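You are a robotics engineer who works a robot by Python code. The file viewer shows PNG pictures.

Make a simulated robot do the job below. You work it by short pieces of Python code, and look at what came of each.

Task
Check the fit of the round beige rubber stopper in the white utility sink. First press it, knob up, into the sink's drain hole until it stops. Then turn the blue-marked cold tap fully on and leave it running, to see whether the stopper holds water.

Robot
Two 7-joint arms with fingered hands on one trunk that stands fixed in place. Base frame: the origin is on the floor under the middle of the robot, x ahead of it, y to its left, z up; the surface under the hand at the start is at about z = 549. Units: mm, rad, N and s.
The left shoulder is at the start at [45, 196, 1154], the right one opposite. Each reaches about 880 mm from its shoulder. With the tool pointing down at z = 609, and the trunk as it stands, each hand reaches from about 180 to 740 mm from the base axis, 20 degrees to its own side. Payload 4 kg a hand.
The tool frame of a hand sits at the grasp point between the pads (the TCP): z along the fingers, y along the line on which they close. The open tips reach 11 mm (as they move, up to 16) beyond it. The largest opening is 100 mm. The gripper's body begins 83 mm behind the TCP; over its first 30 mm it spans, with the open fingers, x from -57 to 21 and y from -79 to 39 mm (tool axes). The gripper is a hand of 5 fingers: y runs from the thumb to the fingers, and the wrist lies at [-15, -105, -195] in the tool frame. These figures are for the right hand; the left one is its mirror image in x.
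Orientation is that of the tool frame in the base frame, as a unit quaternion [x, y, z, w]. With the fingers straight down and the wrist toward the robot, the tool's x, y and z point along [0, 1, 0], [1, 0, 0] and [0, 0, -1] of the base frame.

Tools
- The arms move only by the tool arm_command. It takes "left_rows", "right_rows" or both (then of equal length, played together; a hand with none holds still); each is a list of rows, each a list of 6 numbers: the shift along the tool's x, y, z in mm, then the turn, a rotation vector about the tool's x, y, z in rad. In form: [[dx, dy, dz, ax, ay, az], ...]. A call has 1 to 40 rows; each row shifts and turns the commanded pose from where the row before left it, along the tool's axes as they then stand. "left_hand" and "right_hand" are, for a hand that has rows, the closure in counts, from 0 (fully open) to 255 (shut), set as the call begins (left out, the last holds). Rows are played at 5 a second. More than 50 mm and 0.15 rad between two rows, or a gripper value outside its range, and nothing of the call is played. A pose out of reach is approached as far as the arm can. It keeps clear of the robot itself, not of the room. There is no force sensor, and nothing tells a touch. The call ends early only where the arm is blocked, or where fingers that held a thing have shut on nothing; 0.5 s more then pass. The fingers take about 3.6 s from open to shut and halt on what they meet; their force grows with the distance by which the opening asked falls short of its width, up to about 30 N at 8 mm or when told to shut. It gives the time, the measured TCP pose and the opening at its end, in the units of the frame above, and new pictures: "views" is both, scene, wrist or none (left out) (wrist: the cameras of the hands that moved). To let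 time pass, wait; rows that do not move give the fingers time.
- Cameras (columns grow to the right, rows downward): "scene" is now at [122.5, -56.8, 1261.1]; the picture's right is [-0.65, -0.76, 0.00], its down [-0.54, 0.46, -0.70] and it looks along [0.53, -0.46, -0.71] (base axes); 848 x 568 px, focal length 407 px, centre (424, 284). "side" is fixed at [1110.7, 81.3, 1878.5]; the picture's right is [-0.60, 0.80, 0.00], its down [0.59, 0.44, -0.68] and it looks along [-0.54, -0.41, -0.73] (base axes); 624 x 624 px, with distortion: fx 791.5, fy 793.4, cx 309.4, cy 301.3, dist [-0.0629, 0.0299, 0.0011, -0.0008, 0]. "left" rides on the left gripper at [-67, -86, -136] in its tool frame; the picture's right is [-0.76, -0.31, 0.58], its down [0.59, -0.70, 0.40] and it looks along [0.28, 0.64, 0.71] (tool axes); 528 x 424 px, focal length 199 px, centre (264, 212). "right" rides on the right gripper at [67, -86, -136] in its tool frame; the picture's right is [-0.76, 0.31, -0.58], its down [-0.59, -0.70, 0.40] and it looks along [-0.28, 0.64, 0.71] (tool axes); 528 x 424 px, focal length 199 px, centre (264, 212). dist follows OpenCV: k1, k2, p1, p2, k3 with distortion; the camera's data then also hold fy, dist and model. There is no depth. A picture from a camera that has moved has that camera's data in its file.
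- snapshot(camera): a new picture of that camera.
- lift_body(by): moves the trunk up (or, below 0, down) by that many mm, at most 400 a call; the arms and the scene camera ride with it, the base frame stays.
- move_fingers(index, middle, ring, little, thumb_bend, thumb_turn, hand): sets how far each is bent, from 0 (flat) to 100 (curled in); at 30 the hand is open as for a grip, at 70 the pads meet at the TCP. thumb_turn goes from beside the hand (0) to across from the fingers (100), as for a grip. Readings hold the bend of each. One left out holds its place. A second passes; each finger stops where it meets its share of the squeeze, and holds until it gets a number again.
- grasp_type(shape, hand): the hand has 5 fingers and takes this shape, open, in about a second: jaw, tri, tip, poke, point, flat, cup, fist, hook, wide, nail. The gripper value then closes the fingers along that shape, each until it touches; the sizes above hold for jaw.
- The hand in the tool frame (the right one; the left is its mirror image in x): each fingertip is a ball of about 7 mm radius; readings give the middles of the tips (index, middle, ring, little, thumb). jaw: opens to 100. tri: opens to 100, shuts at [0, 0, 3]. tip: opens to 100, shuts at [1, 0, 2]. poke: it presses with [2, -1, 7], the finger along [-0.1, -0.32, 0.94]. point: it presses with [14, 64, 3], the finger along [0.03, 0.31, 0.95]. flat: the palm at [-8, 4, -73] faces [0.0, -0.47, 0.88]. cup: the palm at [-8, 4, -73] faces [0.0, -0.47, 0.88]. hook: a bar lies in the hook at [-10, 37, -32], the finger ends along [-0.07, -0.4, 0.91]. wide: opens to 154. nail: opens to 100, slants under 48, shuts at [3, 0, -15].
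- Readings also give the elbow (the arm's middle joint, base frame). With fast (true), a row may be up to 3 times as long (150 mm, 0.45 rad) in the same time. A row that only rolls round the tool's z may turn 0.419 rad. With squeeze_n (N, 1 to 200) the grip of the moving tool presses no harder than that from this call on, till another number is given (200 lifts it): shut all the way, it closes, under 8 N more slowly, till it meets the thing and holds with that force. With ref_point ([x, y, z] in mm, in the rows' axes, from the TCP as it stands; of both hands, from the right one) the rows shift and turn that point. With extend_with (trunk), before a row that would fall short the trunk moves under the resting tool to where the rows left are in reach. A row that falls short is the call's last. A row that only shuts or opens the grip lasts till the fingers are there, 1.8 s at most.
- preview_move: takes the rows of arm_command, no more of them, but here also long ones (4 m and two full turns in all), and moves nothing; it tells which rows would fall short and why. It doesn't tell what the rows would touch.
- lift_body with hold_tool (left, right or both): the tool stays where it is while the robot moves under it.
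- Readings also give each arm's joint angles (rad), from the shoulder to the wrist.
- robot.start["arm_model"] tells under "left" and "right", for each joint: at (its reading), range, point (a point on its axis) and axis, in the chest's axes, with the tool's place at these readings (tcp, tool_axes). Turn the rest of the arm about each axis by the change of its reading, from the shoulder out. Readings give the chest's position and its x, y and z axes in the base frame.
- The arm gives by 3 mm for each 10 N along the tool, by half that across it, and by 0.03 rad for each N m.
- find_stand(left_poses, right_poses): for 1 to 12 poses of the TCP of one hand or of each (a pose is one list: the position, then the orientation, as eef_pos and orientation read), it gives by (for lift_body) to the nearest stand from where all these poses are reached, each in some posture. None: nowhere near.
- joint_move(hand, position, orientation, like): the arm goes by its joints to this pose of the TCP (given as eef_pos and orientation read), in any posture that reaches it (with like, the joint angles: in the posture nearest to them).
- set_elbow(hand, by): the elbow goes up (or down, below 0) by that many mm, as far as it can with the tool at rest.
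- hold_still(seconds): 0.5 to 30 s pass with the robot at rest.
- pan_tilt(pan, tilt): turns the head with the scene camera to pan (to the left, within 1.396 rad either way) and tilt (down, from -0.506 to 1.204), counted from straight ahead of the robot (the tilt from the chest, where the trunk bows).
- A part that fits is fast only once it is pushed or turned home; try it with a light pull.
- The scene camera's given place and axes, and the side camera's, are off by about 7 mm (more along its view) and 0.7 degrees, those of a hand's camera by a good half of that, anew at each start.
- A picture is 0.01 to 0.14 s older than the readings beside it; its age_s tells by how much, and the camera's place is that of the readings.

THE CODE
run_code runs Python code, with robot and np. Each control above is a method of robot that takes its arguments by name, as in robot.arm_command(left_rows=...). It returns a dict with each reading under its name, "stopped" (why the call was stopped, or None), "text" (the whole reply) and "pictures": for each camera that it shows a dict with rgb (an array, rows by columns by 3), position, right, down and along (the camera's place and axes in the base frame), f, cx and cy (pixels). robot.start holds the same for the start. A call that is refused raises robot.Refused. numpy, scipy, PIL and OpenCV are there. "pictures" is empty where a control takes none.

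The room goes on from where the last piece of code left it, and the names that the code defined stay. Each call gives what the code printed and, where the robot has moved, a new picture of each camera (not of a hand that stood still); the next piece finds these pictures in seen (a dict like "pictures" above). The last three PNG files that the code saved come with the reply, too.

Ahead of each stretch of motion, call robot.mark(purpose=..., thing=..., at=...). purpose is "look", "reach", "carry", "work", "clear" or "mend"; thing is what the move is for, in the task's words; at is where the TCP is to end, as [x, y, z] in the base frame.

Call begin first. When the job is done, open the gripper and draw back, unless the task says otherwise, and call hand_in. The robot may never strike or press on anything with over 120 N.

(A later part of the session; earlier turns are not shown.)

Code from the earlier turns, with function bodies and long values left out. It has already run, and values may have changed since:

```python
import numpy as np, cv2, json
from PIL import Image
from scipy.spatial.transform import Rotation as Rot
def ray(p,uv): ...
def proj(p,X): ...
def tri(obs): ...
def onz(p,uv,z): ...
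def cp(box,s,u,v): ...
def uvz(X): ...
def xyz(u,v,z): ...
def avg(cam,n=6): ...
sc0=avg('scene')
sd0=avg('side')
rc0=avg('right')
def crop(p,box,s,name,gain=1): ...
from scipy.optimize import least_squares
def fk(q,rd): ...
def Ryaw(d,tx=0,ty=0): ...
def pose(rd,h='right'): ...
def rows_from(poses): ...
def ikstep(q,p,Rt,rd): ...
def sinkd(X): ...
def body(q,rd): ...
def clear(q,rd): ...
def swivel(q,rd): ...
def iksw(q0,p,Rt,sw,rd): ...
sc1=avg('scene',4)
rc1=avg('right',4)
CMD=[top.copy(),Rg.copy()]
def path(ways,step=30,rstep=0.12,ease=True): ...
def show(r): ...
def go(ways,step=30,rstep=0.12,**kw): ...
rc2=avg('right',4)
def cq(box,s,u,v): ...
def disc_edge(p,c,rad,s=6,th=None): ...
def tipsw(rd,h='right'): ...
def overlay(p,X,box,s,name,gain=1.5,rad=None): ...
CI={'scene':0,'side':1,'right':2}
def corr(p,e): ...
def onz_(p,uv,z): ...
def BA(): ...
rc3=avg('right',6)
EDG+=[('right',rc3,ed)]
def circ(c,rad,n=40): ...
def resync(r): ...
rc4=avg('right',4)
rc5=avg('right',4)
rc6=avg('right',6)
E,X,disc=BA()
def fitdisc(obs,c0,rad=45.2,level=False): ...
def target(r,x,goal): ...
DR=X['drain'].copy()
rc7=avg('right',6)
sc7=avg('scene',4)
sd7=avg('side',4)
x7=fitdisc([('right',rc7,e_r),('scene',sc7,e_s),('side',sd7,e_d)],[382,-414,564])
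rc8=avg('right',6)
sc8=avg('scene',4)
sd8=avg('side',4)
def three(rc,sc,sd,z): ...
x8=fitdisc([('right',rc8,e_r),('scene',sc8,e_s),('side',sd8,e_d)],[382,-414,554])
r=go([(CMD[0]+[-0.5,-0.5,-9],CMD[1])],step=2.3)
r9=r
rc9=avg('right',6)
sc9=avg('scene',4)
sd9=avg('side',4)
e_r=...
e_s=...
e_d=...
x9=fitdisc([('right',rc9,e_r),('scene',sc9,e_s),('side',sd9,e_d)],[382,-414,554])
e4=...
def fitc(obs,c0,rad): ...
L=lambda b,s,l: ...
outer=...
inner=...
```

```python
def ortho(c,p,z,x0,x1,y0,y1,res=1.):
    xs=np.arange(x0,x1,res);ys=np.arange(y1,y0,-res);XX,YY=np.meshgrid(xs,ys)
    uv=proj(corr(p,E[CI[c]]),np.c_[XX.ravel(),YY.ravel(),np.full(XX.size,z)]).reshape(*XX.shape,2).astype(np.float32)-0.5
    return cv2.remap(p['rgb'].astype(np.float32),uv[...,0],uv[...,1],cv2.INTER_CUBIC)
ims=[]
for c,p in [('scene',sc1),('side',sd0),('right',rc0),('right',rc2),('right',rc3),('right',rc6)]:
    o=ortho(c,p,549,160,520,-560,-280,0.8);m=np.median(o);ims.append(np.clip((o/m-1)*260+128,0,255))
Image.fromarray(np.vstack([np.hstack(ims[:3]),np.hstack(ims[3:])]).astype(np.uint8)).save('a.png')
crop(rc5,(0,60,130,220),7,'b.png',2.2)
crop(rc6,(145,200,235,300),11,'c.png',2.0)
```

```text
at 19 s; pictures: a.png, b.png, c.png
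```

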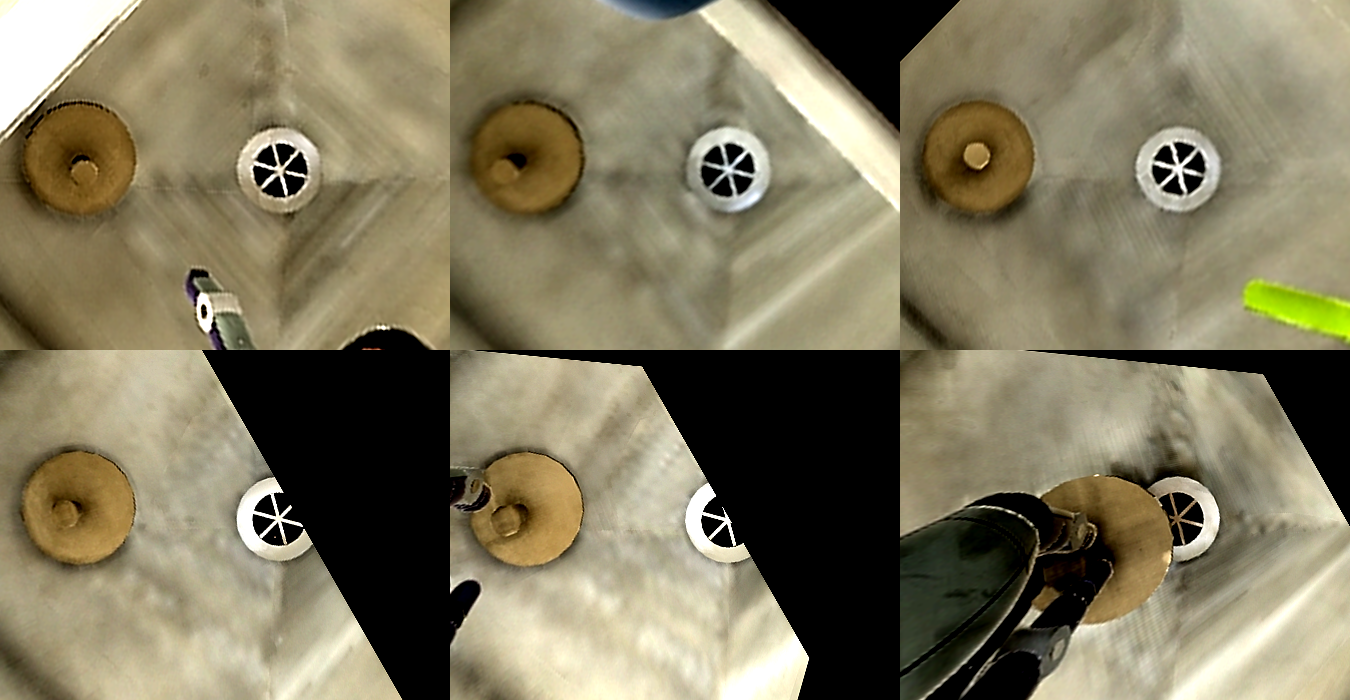

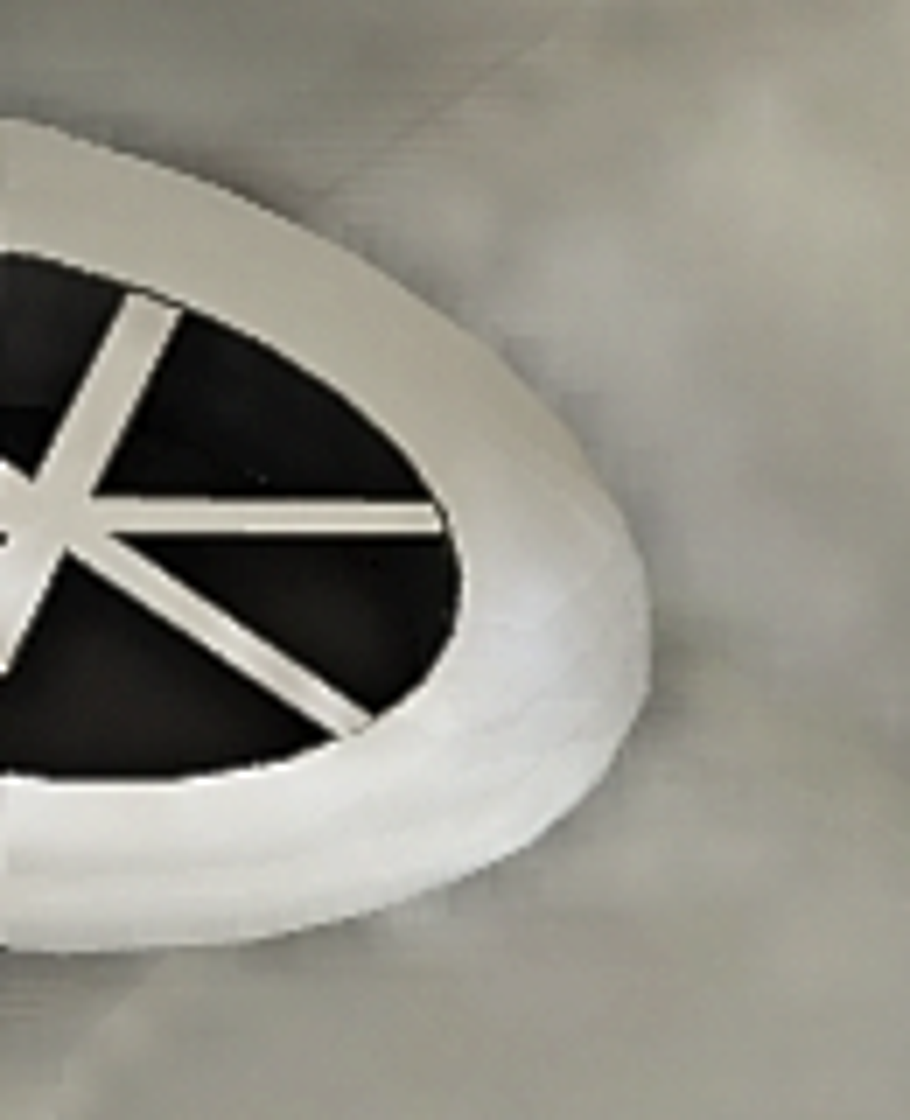

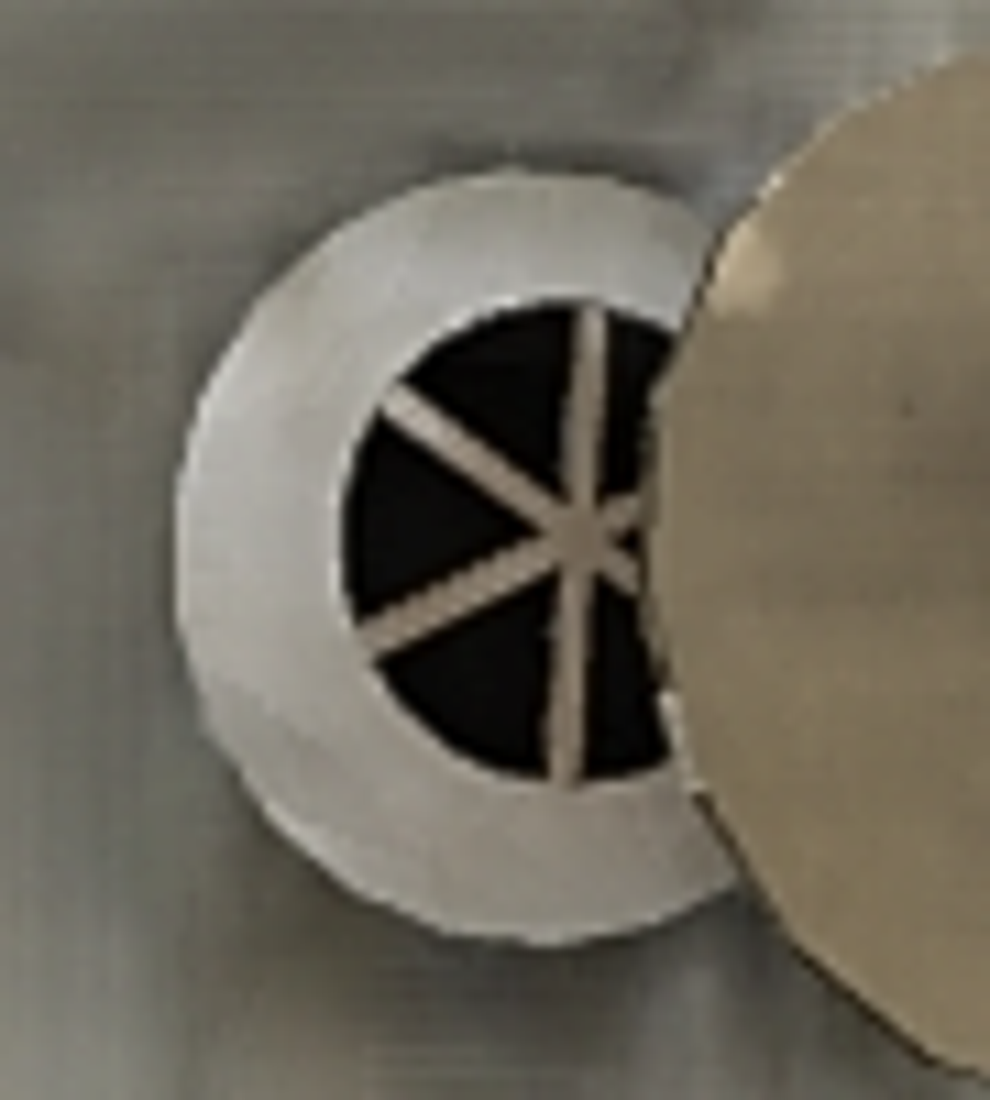

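```python
def hp(o,s1=1.2,s2=8):
    g=np.log(o.mean(2)+5);return cv2.GaussianBlur(g,(0,0),s1)-cv2.GaussianBlur(g,(0,0),s2)
def sweep(cx,cy,views,h=22):
    zs=np.arange(525,566,2.);out=[]
    for z in zs:
        P_=[hp(ortho(c,p,z,cx-h-10,cx+h+10,cy-h-10,cy+h+10))[10:-10,10:-10].ravel() for c,p in views]
        Cc=np.corrcoef(P_);out.append(Cc[np.triu_indices(len(views),1)].mean())
    out=np.array(out);print((cx,cy),zs[out.argmax()],out.max().round(2),out.round(2)[::2])
R_=lambda *a:[('right',p) for p in a]
for c in [(300,-440),(290,-470),(250,-490),(320,-490),(351,-499)]:
    sweep(*c,R_(rc1,rc2,rc3,rc4)+[('scene',sc1)])
for c in [(260,-320),(290,-350)]:
    sweep(*c,R_(rc1,rc2,rc3,rc4)+[('scene',sc1)])
for c in [(470,-420),(440,-490),(385,-335),(450,-350)]:
    sweep(*c,R_(rc6,rc7,rc9)+[('scene',sc1)])
ims=[]
for c,p in [('scene',sc1),('scene',sc0),('right',rc0),('right',rc2),('right',rc4),('right',rc9)]:
    o=ortho(c,p,549,160,520,-560,-280,0.8);ims.append(np.clip(hp(o,1,7)*2500+128,0,255))
Image.fromarray(np.vstack([np.hstack(ims[:3]),np.hstack(ims[3:])]).astype(np.uint8)).save('a.png')
```

```text
(300, -440) 547.0 0.23 [0.11 0.14 0.16 0.19 0.22 0.23 0.23 0.21 0.19 0.15 0.1 ]
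(290, -470) 551.0 0.33 [0.09 0.11 0.15 0.21 0.26 0.3  0.33 0.32 0.29 0.23 0.17]
(250, -490) 541.0 0.35 [0.07 0.14 0.24 0.32 0.35 0.33 0.25 0.15 0.12 0.13 0.15]
code25:3: RuntimeWarning: invalid value encountered in log
  g=np.log(o.mean(2)+5);return cv2.GaussianBlur(g,(0,0),s1)-cv2.GaussianBlur(g,(0,0),s2)
(320, -490) 557.0 nan [0.07 0.1  0.14 0.14 0.12 0.1  0.06 0.02  nan  nan  nan]
(351, -499) 541.0 nan [0.06 0.08 0.08 0.1   nan  nan  nan  nan  nan  nan 0.12]
(260, -320) 525.0 nan [nan nan nan nan nan nan nan nan nan nan nan]
(290, -350) 559.0 0.2 [ 0.02 -0.   -0.01 -0.    0.02  0.06  0.11  0.16  0.2   0.2   0.18]
(470, -420) 551.0 nan [0.24 0.26 0.29 0.31 0.32 0.33 0.34 0.36 0.38  nan  nan]
(440, -490) 565.0 0.45 [0.35 0.37 0.38 0.38 0.37 0.36 0.36 0.37 0.39 0.42 0.45]
(385, -335) 527.0 0.15 [0.15 0.14 0.11 0.08 0.06 0.07 0.09 0.09 0.08 0.06 0.02]
(450, -350) 525.0 nan [nan nan nan nan nan nan nan nan nan nan nan]
code25:20: RuntimeWarning: invalid value encountered in cast
  Image.fromarray(np.vstack([np.hstack(ims[:3]),np.hstack(ims[3:])]).astype(np.uint8)).save('a.png')
at 19 s; pictures: a.png
```

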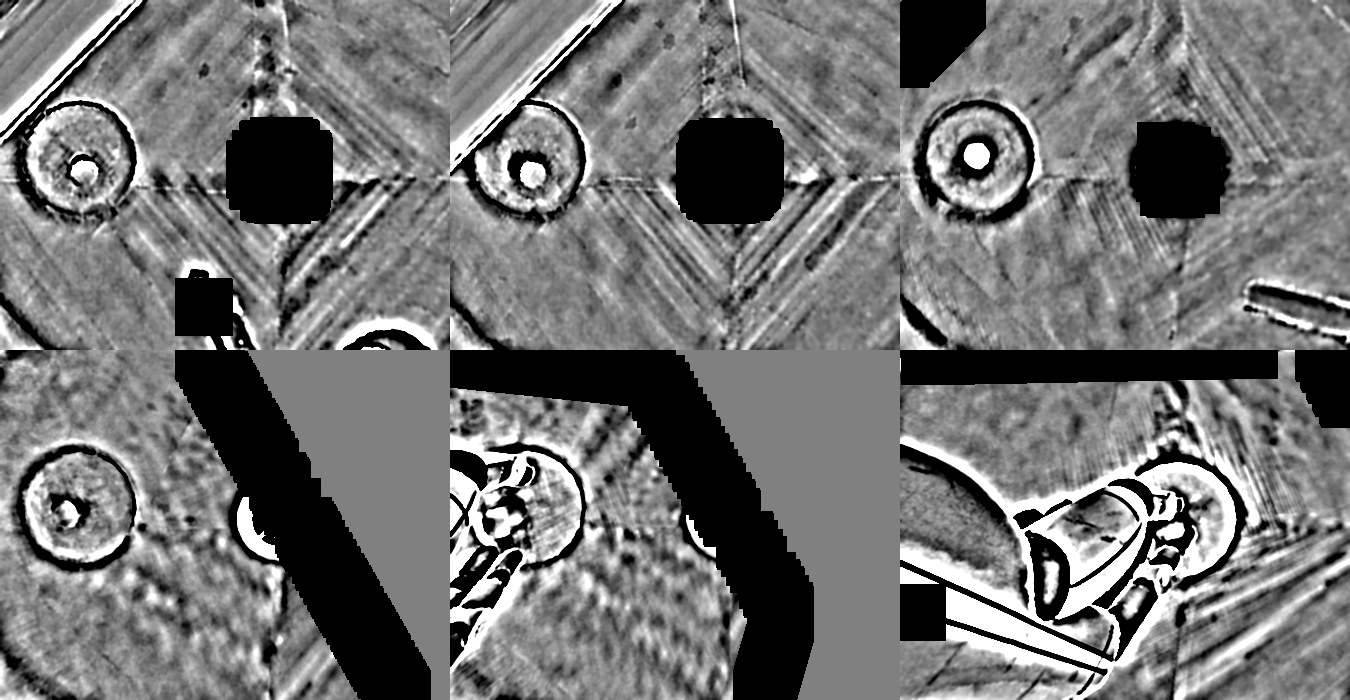

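```python
Rc=Rot.from_euler('y',-3.4,degrees=True).as_matrix()
r=go([(CMD[0]+[-3,0,-6],Rc@CMD[1])],step=1.8)
r10=r;rc10=avg('right',6);sc10=avg('scene',4);sd10=avg('side',4)
from scipy.ndimage import map_coordinates
def autofit(views,x0,dbg=False):
    x=np.array(x0,float)
    for it,w in enumerate((9,4)):
        obs=[]
        n=np.array([x[3],x[4],1]);n/=np.linalg.norm(n);a=np.cross([0,1,0],n);a/=np.linalg.norm(a);b=np.cross(n,a)
        for c,p in views:
            q=corr(p,E[CI[c]]);im=p['rgb'].astype(float);pts=[]
            m=(im[...,0]-im[...,2])/(im[...,0]+im[...,2]+1)
            for th in np.linspace(0,2*np.pi,48,endpoint=False):
                rr=np.linspace(45.2-w-3,45.2+w+3,80);uv=proj(q,x[:3]+np.outer(rr,a*np.cos(th)+b*np.sin(th)))
                v=map_coordinates(m,[uv[:,1]-.5,uv[:,0]-.5],order=1)
                i0,o0=v[:12].mean(),v[-12:].mean()
                if i0-o0>0.06 and o0>0.025 and i0>0.13:
                    j=np.argmax(v<(i0+o0)/2)
                    if 10<j<70: pts.append(uv[j])
            obs.append((c,p,pts))
        def f(x):
            n=np.array([x[3],x[4],1]);n/=np.linalg.norm(n);res=[]
            for c,p,pts in obs:
                q=corr(p,E[CI[c]])
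                for uv in pts:
                    o,d=ray(q,uv);W=o+d*((x[:3]-o)@n)/(d@n);res.append((np.linalg.norm(W-x[:3])-45.2)*q['f']/np.linalg.norm(W-o))
            return np.array(res)
        s=least_squares(f,x,loss='cauchy',f_scale=0.5);x=s.x
    print('auto',x[:3].round(1),np.degrees(np.arctan(x[3:])).round(1),[len(o[2]) for o in obs],np.median(abs(s.fun)).round(2));return x
autofit([('right',rc3),('scene',sc1),('side',sd0)],[222,-405,551,0,0])
autofit([('right',rc9),('scene',sc9),('side',sd9)],x9)
x10=autofit([('right',rc10),('scene',sc10),('side',sd10)],x9)
three(rc10,sc10,sd10,551.5)
```

```text
t 19.6 stop None pos [ 384.1 -411.2  573.2] uvz [562.4 -19.2 573.2] err [ 6.  -1.5 15. ] [-0.013 -0.023  0.004] w 0.0
 bend [67.0, 75.0, 100.0, 100.0, 70.0, 100.0] [[12.4, 9.5, 3.2], [-9.7, -6.9, 0.2], [-23.2, -20.1, -55.7], [-32.0, -16.6, -63.2], [-1.3, -8.3, 3.8]]
 q [0.347, 0.723, -1.005, 1.058, 0.483, -0.962, 2.445] sw 87 elbow [ 376.3 -194.3 1007.2] chest [8.2, 1.4, 1264.5]
  {'upper': (116, 294), 'elbow': (101, 279), 'fore': (99, 97), 'wrist': (136, 78), 'hand': (150, 42), 'cam': (146, 82)}
auto [ 222.5 -405.6  551.4] [0.4 1.1] [43, 46, 48] 0.23
auto [ 386.2 -413.   557.2] [9.4 3.4] [31, 24, 36] 0.43
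auto [ 384.2 -412.   555.8] [9.  3.3] [30, 25, 35] 0.45
at 20 s; pictures: scene, right, side, a.png, b.png, c.png
```

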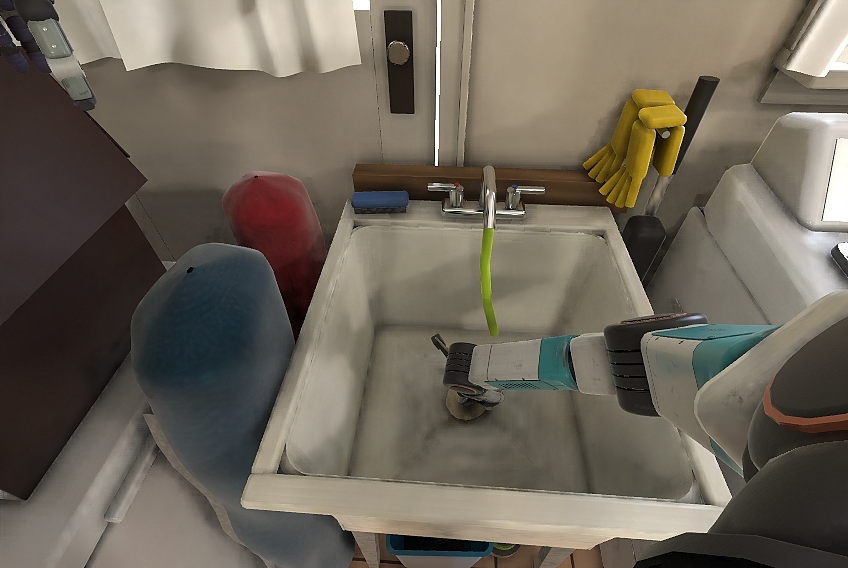

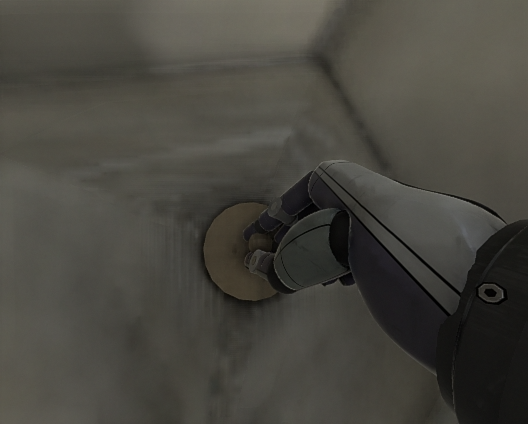

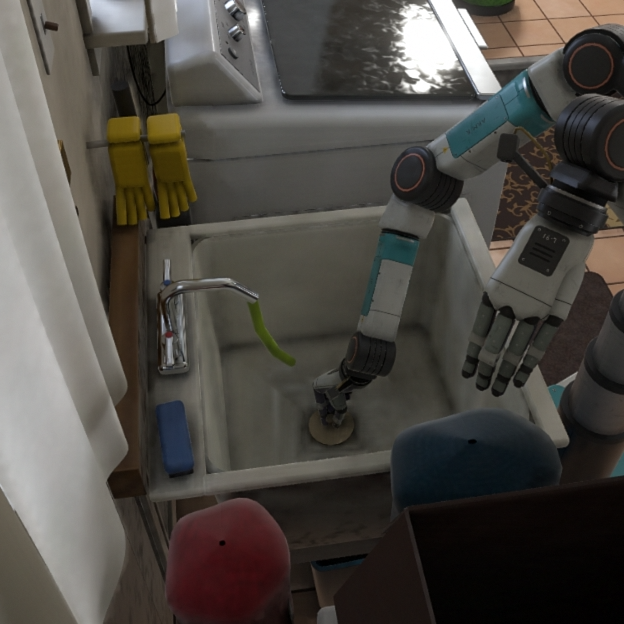

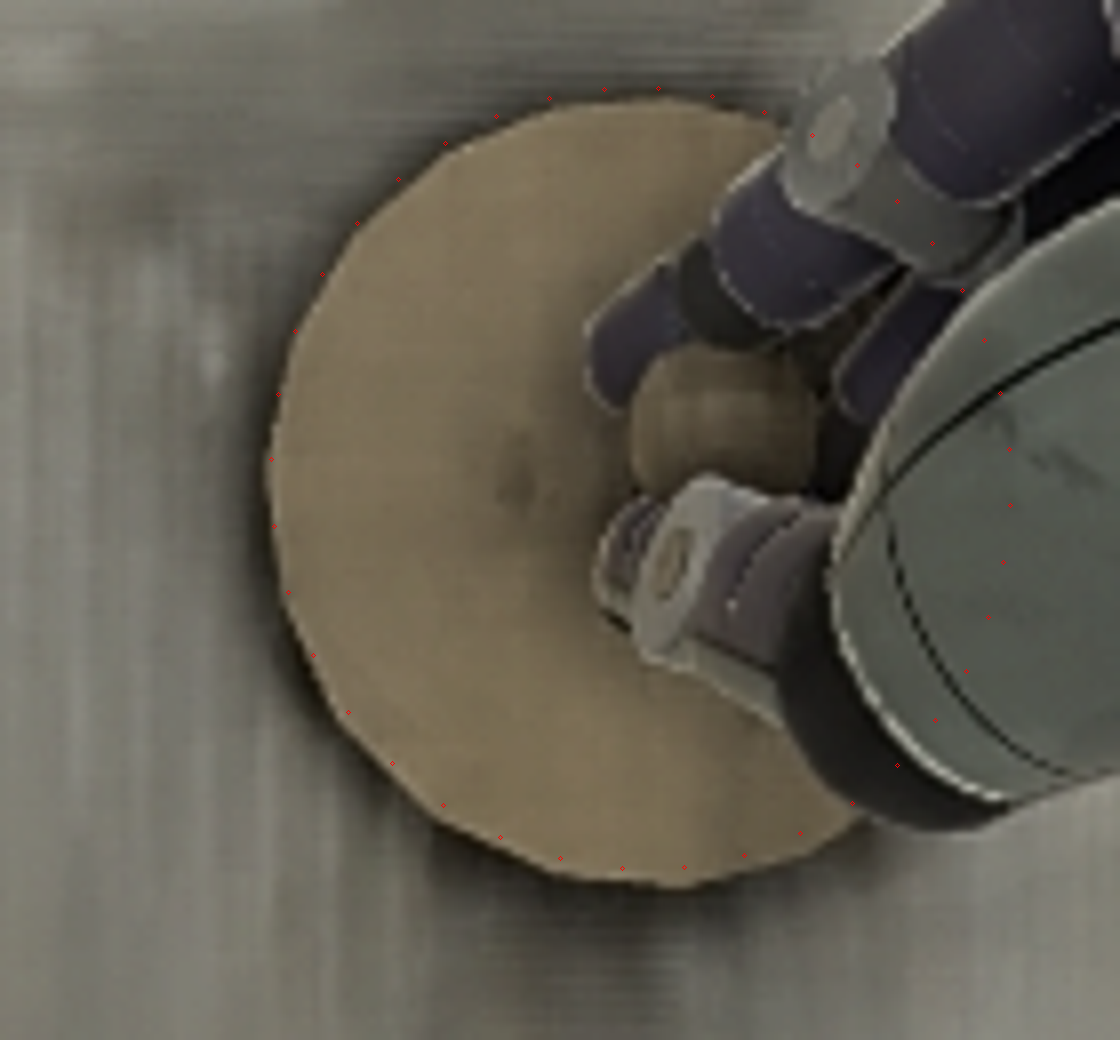

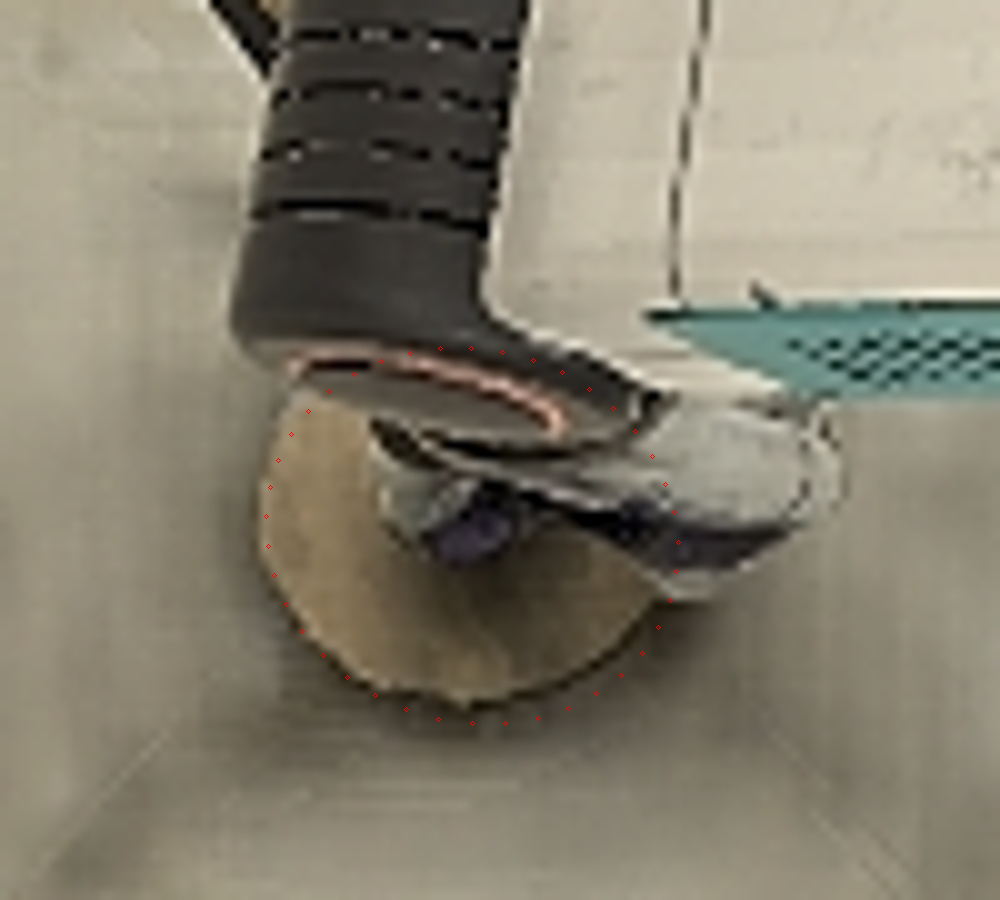

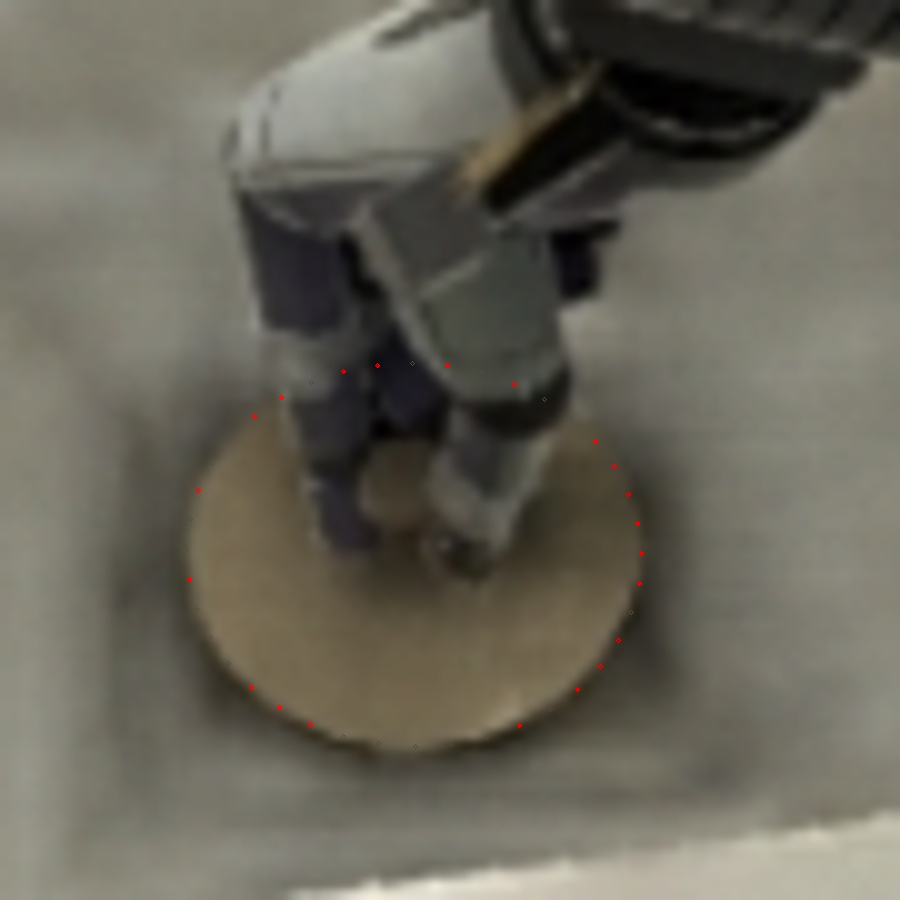

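```python
p10,R10=pose(r10)
robot.mark(purpose='work',thing='rubber stopper',at=[384,-411,577])
r=go([(p10+[-0.5,0,0],CMD[1]),(p10+[-0.5,0,5],CMD[1])],step=4)
r11=r;rc11=avg('right',6);sc11=avg('scene',4);sd11=avg('side',4)
three(rc11,sc11,sd11,551.5)
```

```text
t 21.3 stop None pos [ 384.2 -411.   576.9] uvz [562.3 -19.  576.9] err [ 0.6  0.2 -1.3] [-0.004  0.     0.004] w 0.0
 bend [66.0, 75.0, 100.0, 100.0, 70.0, 100.0] [[10.7, 10.7, 3.0], [-10.5, -4.8, 1.0], [-23.2, -20.1, -55.7], [-32.0, -16.6, -63.2], [-0.7, -7.4, 3.6]]
 q [0.351, 0.737, -0.997, 1.087, 0.508, -0.997, 2.424] sw 87 elbow [ 380.2 -197.2 1012.8] chest [9.8, -0.3, 1266.4]
  {'upper': (118, 292), 'elbow': (103, 277), 'fore': (101, 97), 'wrist': (142, 78), 'hand': (152, 37), 'cam': (144, 82)}
at 21 s; pictures: scene, right, side, a.png, b.png, c.png
```

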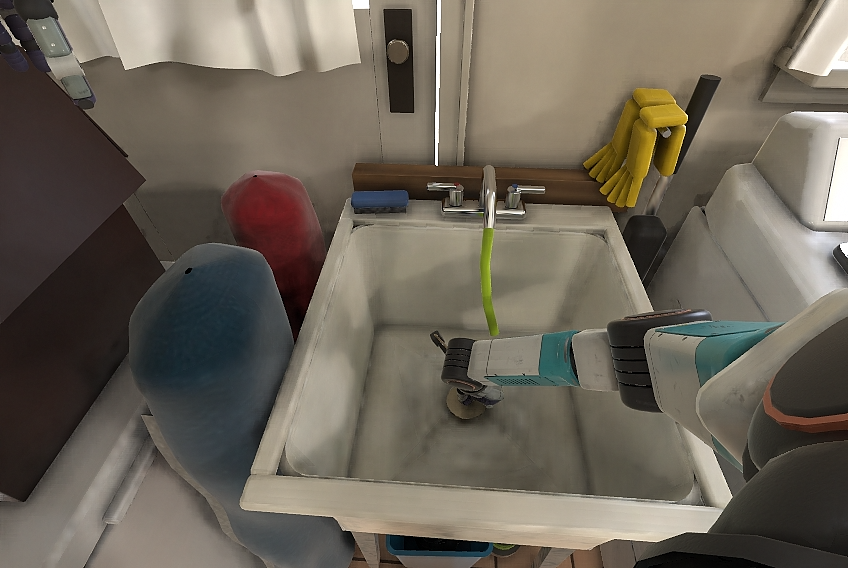

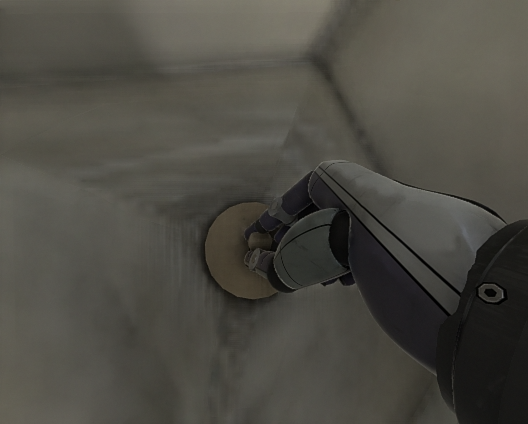

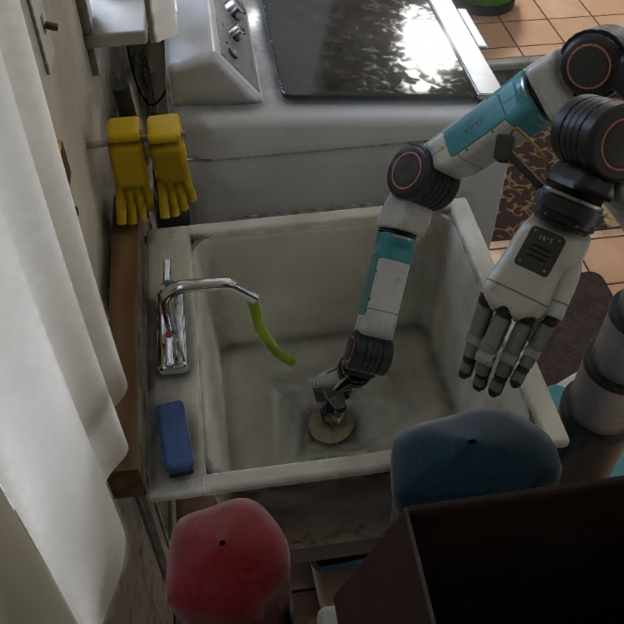

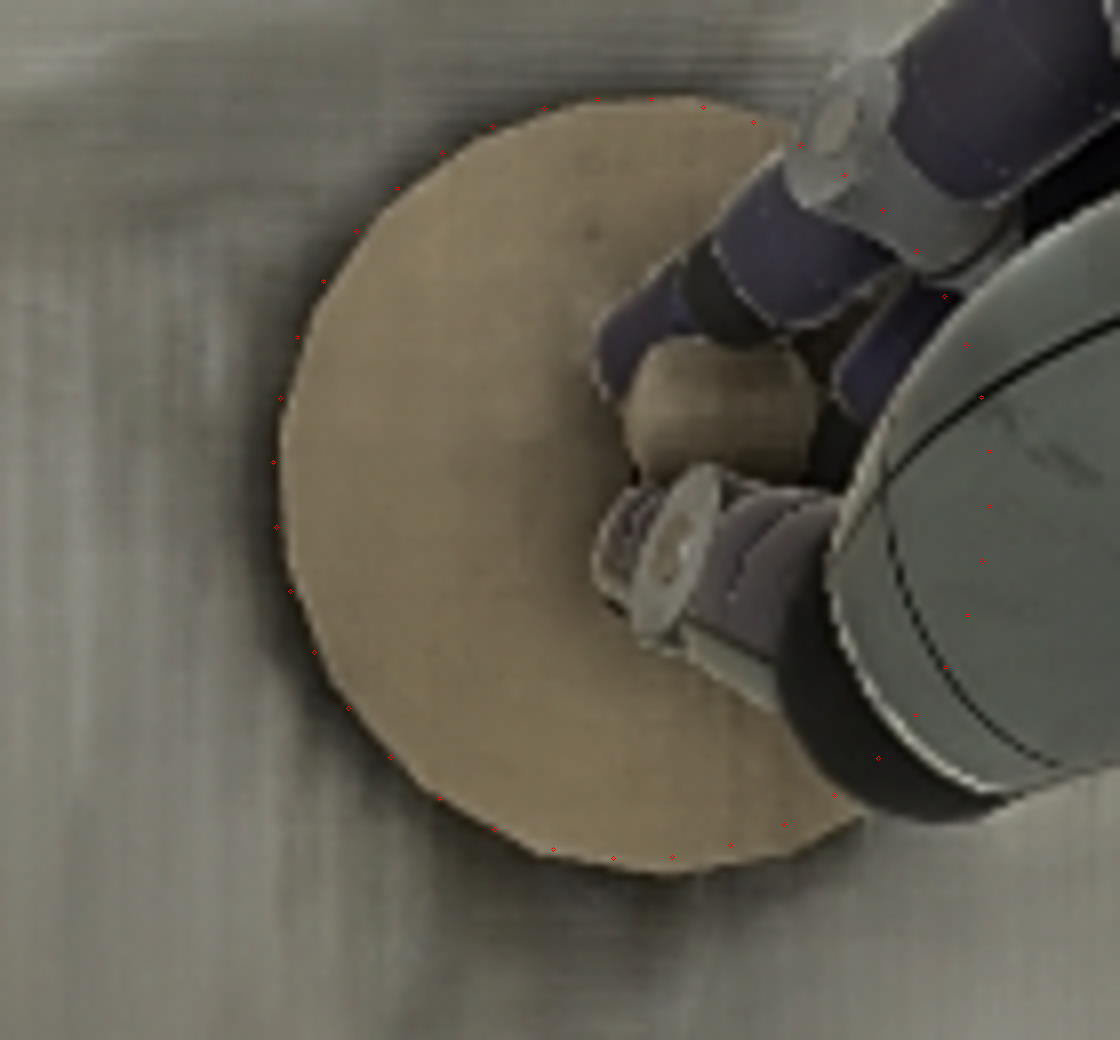

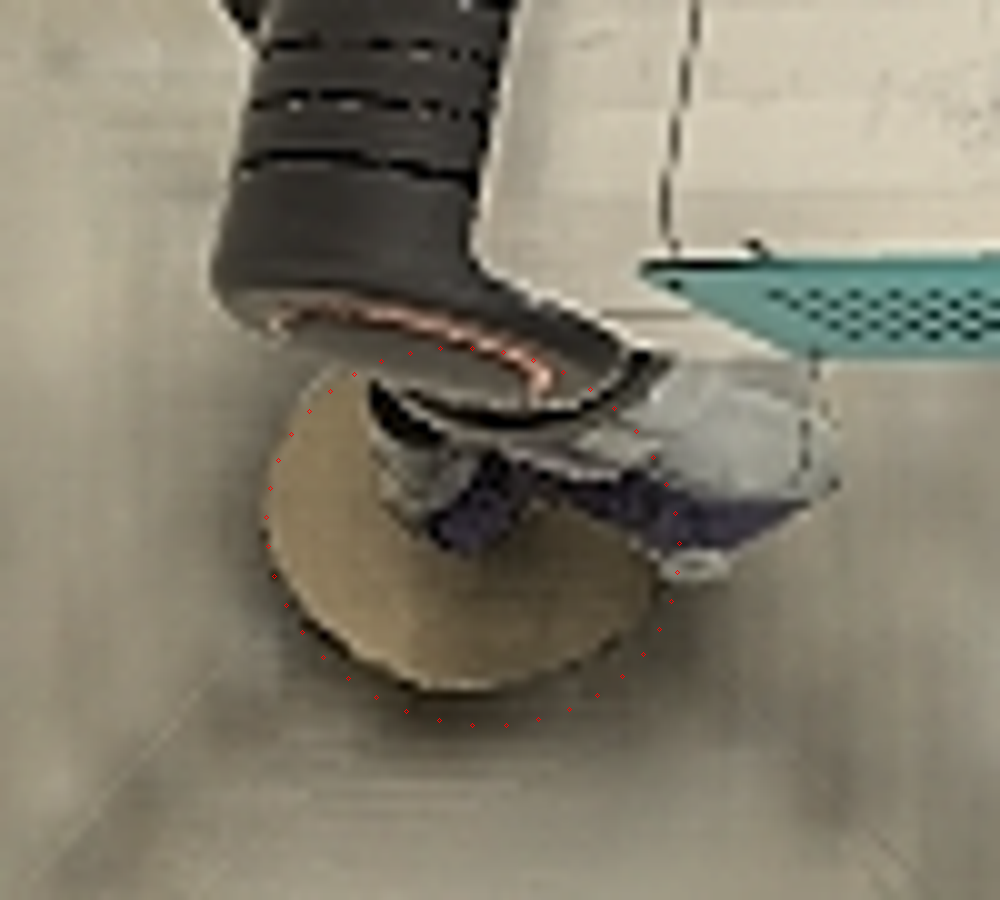

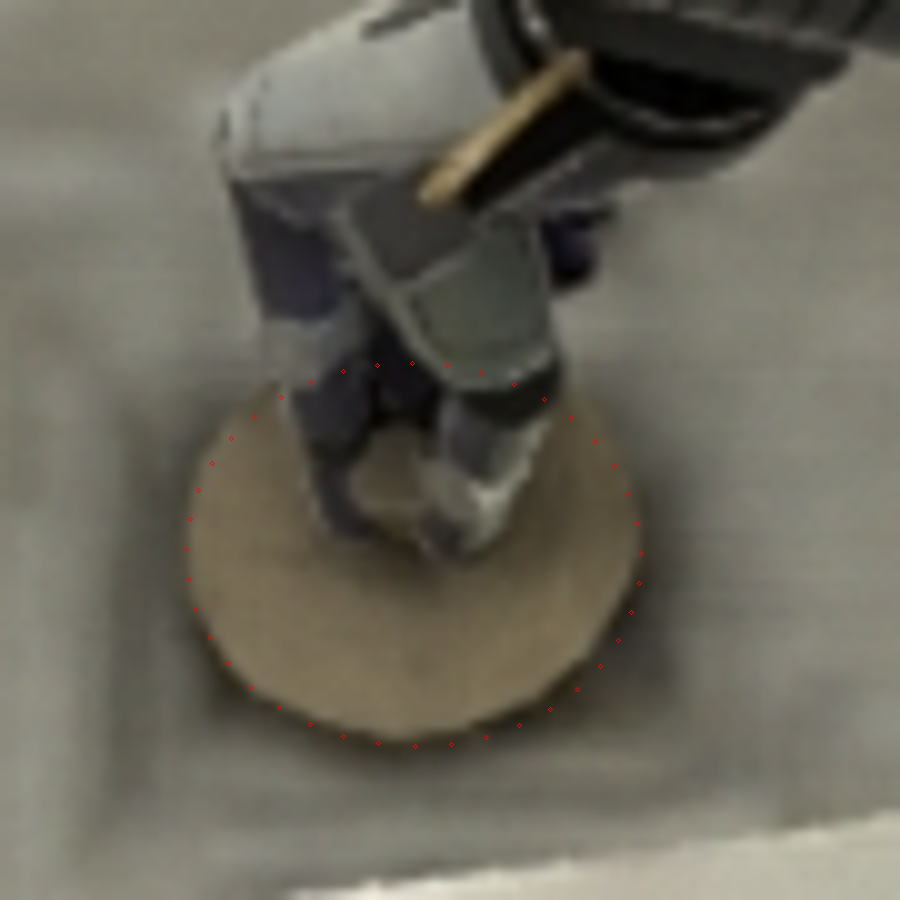

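```python
def fit3(rc,sc,sd,a,b,c):
    return fitdisc([('right',rc,L((170,190),8,a)),('scene',sc,L((420,350),10,b)),('side',sd,L((290,370),10,c))],[382,-414,554])
x10=fit3(rc10,sc10,sd10,[(780,123),(755,111),(660,98),(552,106),(445,150),(355,230),(292,340),(265,470),(284,610),(343,730),(442,824),(560,878),(690,887),(805,855),(860,820)],
 [(305,395),(280,440),(260,490),(263,560),(298,622),(365,682),(465,706),(520,696),(570,678),(620,645),(655,605)],
 [(275,403),(218,455),(188,535),(195,615),(248,690),(330,739),(410,751),(500,735),(580,684),(628,610),(641,535),(618,465),(575,410)])
x11=fit3(rc11,sc11,sd11,[(790,122),(762,109),(668,96),(560,106),(455,150),(365,228),(302,338),(278,465),(297,600),(355,722),(450,812),(565,866),(690,876),(805,847),(858,820)],
 [(350,360),(295,410),(265,480),(268,550),(300,610),(370,668),(450,692),(510,690),(570,668),(620,635),(655,585)],
 [(275,392),(218,445),(186,525),(195,603),(248,680),(330,729),(405,740),(495,724),(575,672),(626,598),(640,525),(616,450),(572,395)])
print(tipsw(r10).round(1),tipsw(r11).round(1))
ims=[np.array(crop(p,(300,395,365,455),7,'a.png',2.2)) for p in (sd0,sd8,sd9,sd10,sd11)]+[np.array(crop(sd0,(348,345,413,405),7,'a.png',2.2))]
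Image.fromarray(np.vstack([np.hstack(ims[:3]),np.hstack(ims[3:])])).save('a.png')
ims=[np.array(crop(p,(190,225,250,315),8,'b.png',2.2)) for p in (rc4,rc5,rc10)]
Image.fromarray(np.hstack(ims)).save('b.png')
```

```text
centre [ 383.1 -413.5  555.1] tilt deg [ 6.2 -2.6] rms 0.41
centre [ 382.8 -414.3  559.4] tilt deg [ 8. -3.] rms 0.49
[[ 394.8 -422.4  569.2]
 [ 376.2 -402.3  573.6]
 [ 354.2 -400.5  628.3]
 [ 343.5 -403.5  633.1]
 [ 385.3 -402.2  571.8]] [[ 392.8 -422.9  572.2]
 [ 375.3 -403.6  576.1]
 [ 355.6 -400.8  632.8]
 [ 345.  -403.8  637.8]
 [ 385.7 -403.   575.6]]
at 21 s; pictures: a.png, b.png
```

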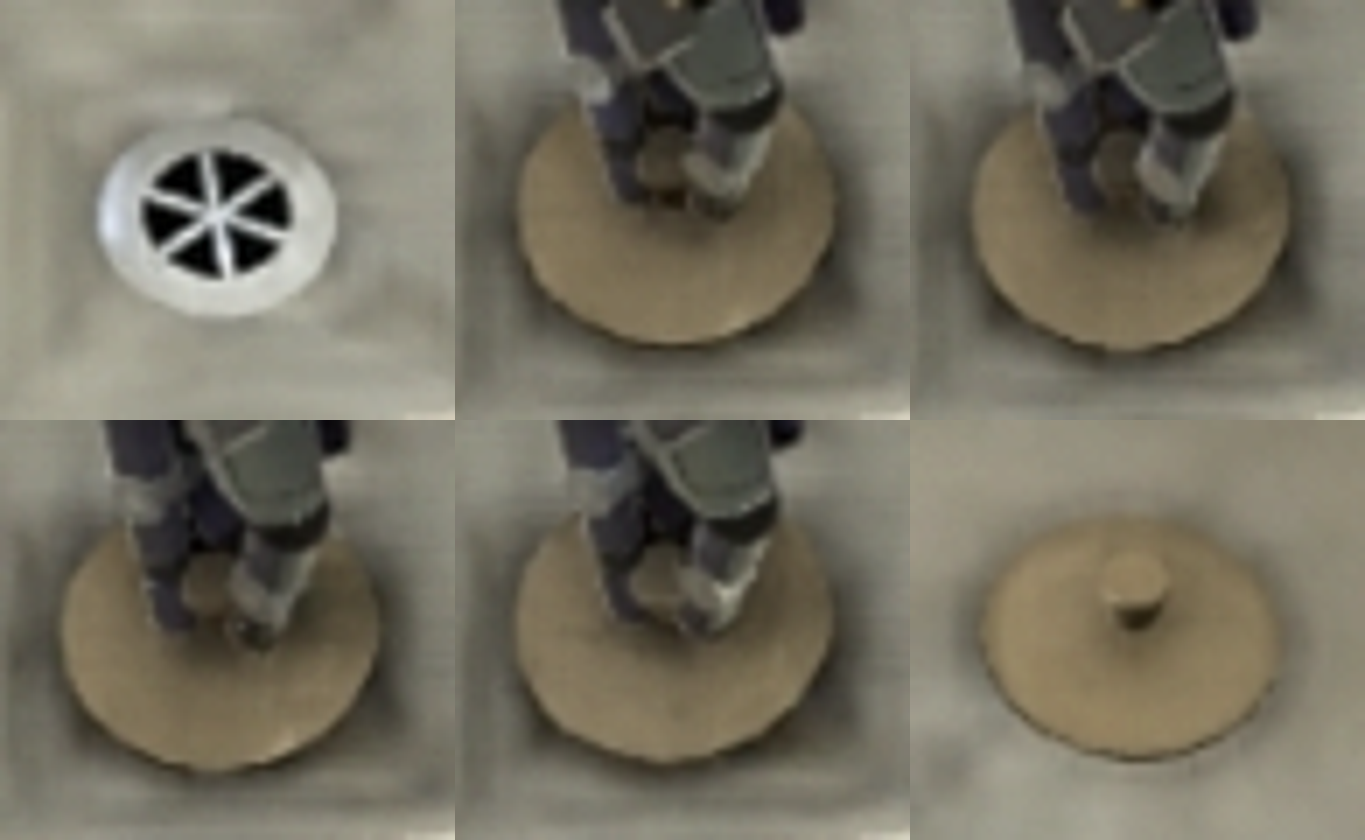

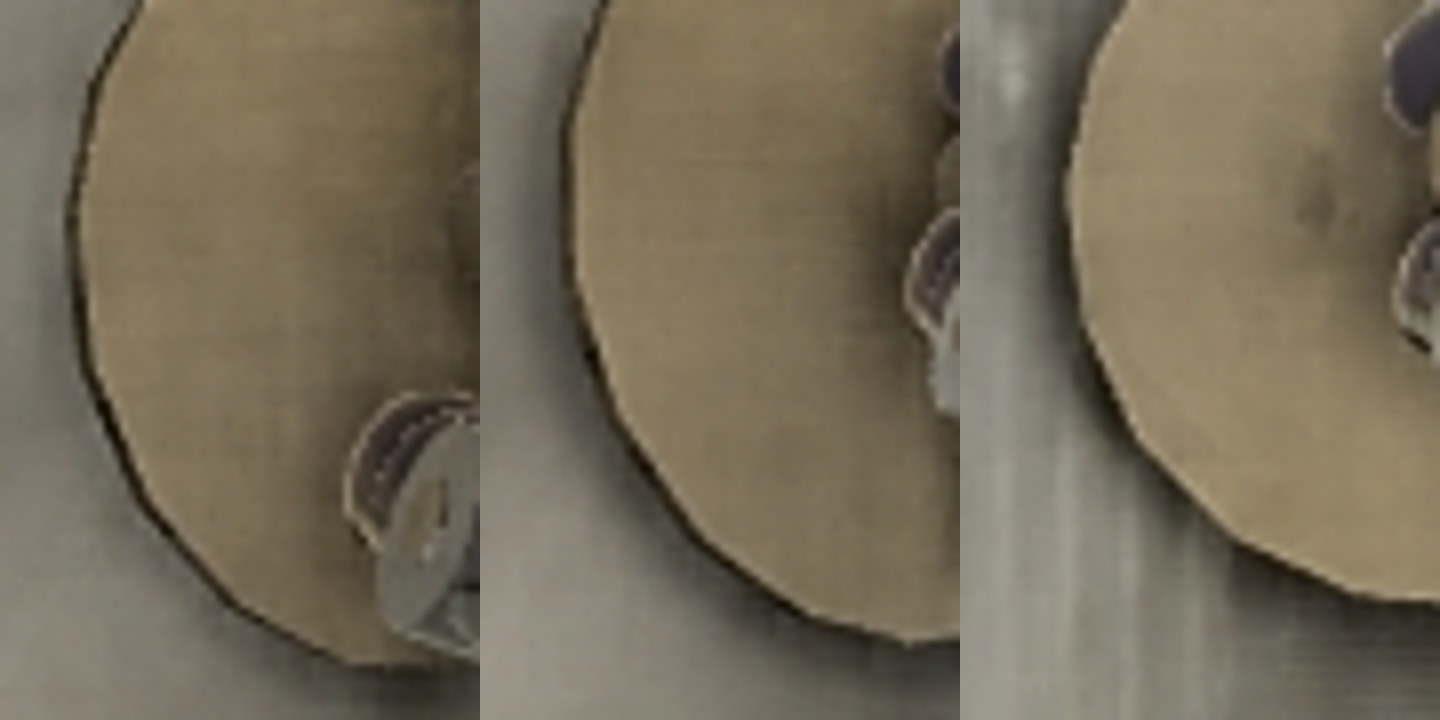

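```python
def basis(x):
    n=np.array([x[3],x[4],1]);n/=np.linalg.norm(n);a=np.cross([0,1,0],n);a/=np.linalg.norm(a);return n,a,np.cross(n,a)
def edges(c,p,x,w=7):
    n,a,b=basis(x);q=corr(p,E[CI[c]]);im=p['rgb'].astype(float);m=im[...,0]-0.5*im[...,1]-0.5*im[...,2];pts=[]
    m=m-0.06*im.mean(2)
    for th in np.linspace(0,2*np.pi,96,endpoint=False):
        rr=np.linspace(45.2-w,45.2+w,141);uv=proj(q,x[:3]+np.outer(rr,a*np.cos(th)+b*np.sin(th)))
        v=map_coordinates(m,[uv[:,1]-.5,uv[:,0]-.5],order=1)
        i0,o0=v[:20].mean(),v[-20:].mean()
        if i0-o0>7 and abs(o0)<0.4*i0 and v[:35].std()<0.12*i0:
            j=np.argmax(v<(i0+o0)/2)
            if 35<j<105: pts.append(uv[j])
    return pts
def fitE(obs,x0,tag=''):
    def f(x):
        n=basis(x)[0];res=[]
        for c,p,rs in R:
            o,d=rs;W=o+d*(((x[:3]-o)@n)/(d@n))[:,None];res.append((np.linalg.norm(W-x[:3],axis=1)-45.0)*p['f']/np.linalg.norm(W-o,axis=1))
        return np.concatenate(res)
    R=[]
    for c,p,pts in obs:
        q=corr(p,E[CI[c]]);R.append((c,p,(q['position'],np.array([ray(q,uv)[1] for uv in pts]))))
    s=least_squares(f,x0,loss='cauchy',f_scale=0.35,x_scale=[1,1,1,.02,.02]);x=s.x
    print(tag,x[:3].round(1),np.degrees(np.arctan(x[3:])).round(1),[len(o[2]) for o in obs],np.median(abs(s.fun)).round(2),end=' | ');return x
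def meas(rc,sc,sd,x0,tag='',draw=False):
    x0=np.array(x0,float)
    obs=[(c,p,edges(c,p,x0)) for c,p in (('right',rc),('scene',sc),('side',sd))]
    x=fitE(obs,x0,tag+' all');xh=fitE(obs[:1],x,'hand');xs=fitE(obs[1:],x,'fixed');print()
    if draw:
        ims=[]
        for (c,p,pts),h in zip(obs,(60,30,30)):
            u=proj(corr(p,E[CI[c]]),x[:3]).astype(int);s=240//h;box=(u[0]-h,u[1]-h,u[0]+h,u[1]+h);a=np.array(crop(p,box,s,'a.png',1.8))
            for v in pts: cv2.circle(a,(int((v[0]-box[0])*s),int((v[1]-box[1])*s)),1,(255,0,0),-1)
            ims.append(a)
        Image.fromarray(np.hstack(ims)).save(draw)
    return x
meas(rc3,sc1,sd0,[222.5,-405.6,551.3,0,0],'init',draw='b.png');meas(rc4,sc1,sd0,[222.5,-405.6,551.3,0,0],'init4')
meas(rc7,sc7,sd7,x7,'7');meas(rc8,sc8,sd8,x8,'8');meas(rc9,sc9,sd9,x9,'9');meas(rc10,sc10,sd10,x10,'10',draw='c.png');meas(rc11,sc11,sd11,x11,'11',draw='a.png');
```

```text
init all [ 222.3 -405.8  551.8] [-0.2 -0.1] [67, 51, 65] 0.21 | hand [ 221.6 -406.4  550.3] [0.  0.7] [67] 0.15 | fixed [ 223.  -405.2  552.6] [ 0.7 -0.7] [51, 65] 0.13 | 
init4 all [ 222.8 -404.8  553.1] [ 1.9 -1. ] [40, 51, 65] 0.22 | hand [ 222.2 -404.3  551. ] [0.6 0. ] [40] 0.17 | fixed [ 223.  -405.2  552.6] [ 0.7 -0.7] [51, 65] 0.13 | 
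7 all [ 384.3 -419.6  564.2] [11.2 11.7] [60, 39, 25] 0.19 | hand [ 384.2 -419.7  564. ] [12.2 12.1] [60] 0.16 | fixed [ 384.5 -419.4  564.3] [10.8 11.5] [39, 25] 0.17 | 
8 all [ 382.5 -414.   555.4] [ 5.2 -1.1] [60, 31, 34] 0.2 | hand [ 382.5 -414.   555. ] [ 8.  -0.1] [60] 0.19 | fixed [ 382.9 -414.2  554.9] [ 3.3 -1.1] [31, 34] 0.16 | 
9 all [ 384.4 -414.2  555.2] [3.9 0.9] [58, 38, 28] 0.26 | hand [ 384.8 -414.6  555.9] [ 8. -1.] [58] 0.17 | fixed [ 384.4 -413.1  558. ] [7.4 1. ] [38, 28] 0.21 | 
10 all [ 382.9 -413.3  555.1] [ 7.4 -1.3] [58, 32, 35] 0.26 | hand [ 382.5 -413.   554.4] [ 4.5 -0.1] [58] 0.17 | fixed [ 384.  -413.3  555.5] [ 5.3 -0.8] [32, 35] 0.16 | 
11 all [ 382.3 -414.3  559.4] [ 6.7 -4. ] [59, 34, 19] 0.22 | hand [ 382.3 -414.4  559.1] [ 8.1 -3.3] [59] 0.15 | fixed [ 383.2 -415.1  557.8] [ 5.3 -3.5] [34, 19] 0.11 |
at 21 s; pictures: b.png, c.png, a.png
```

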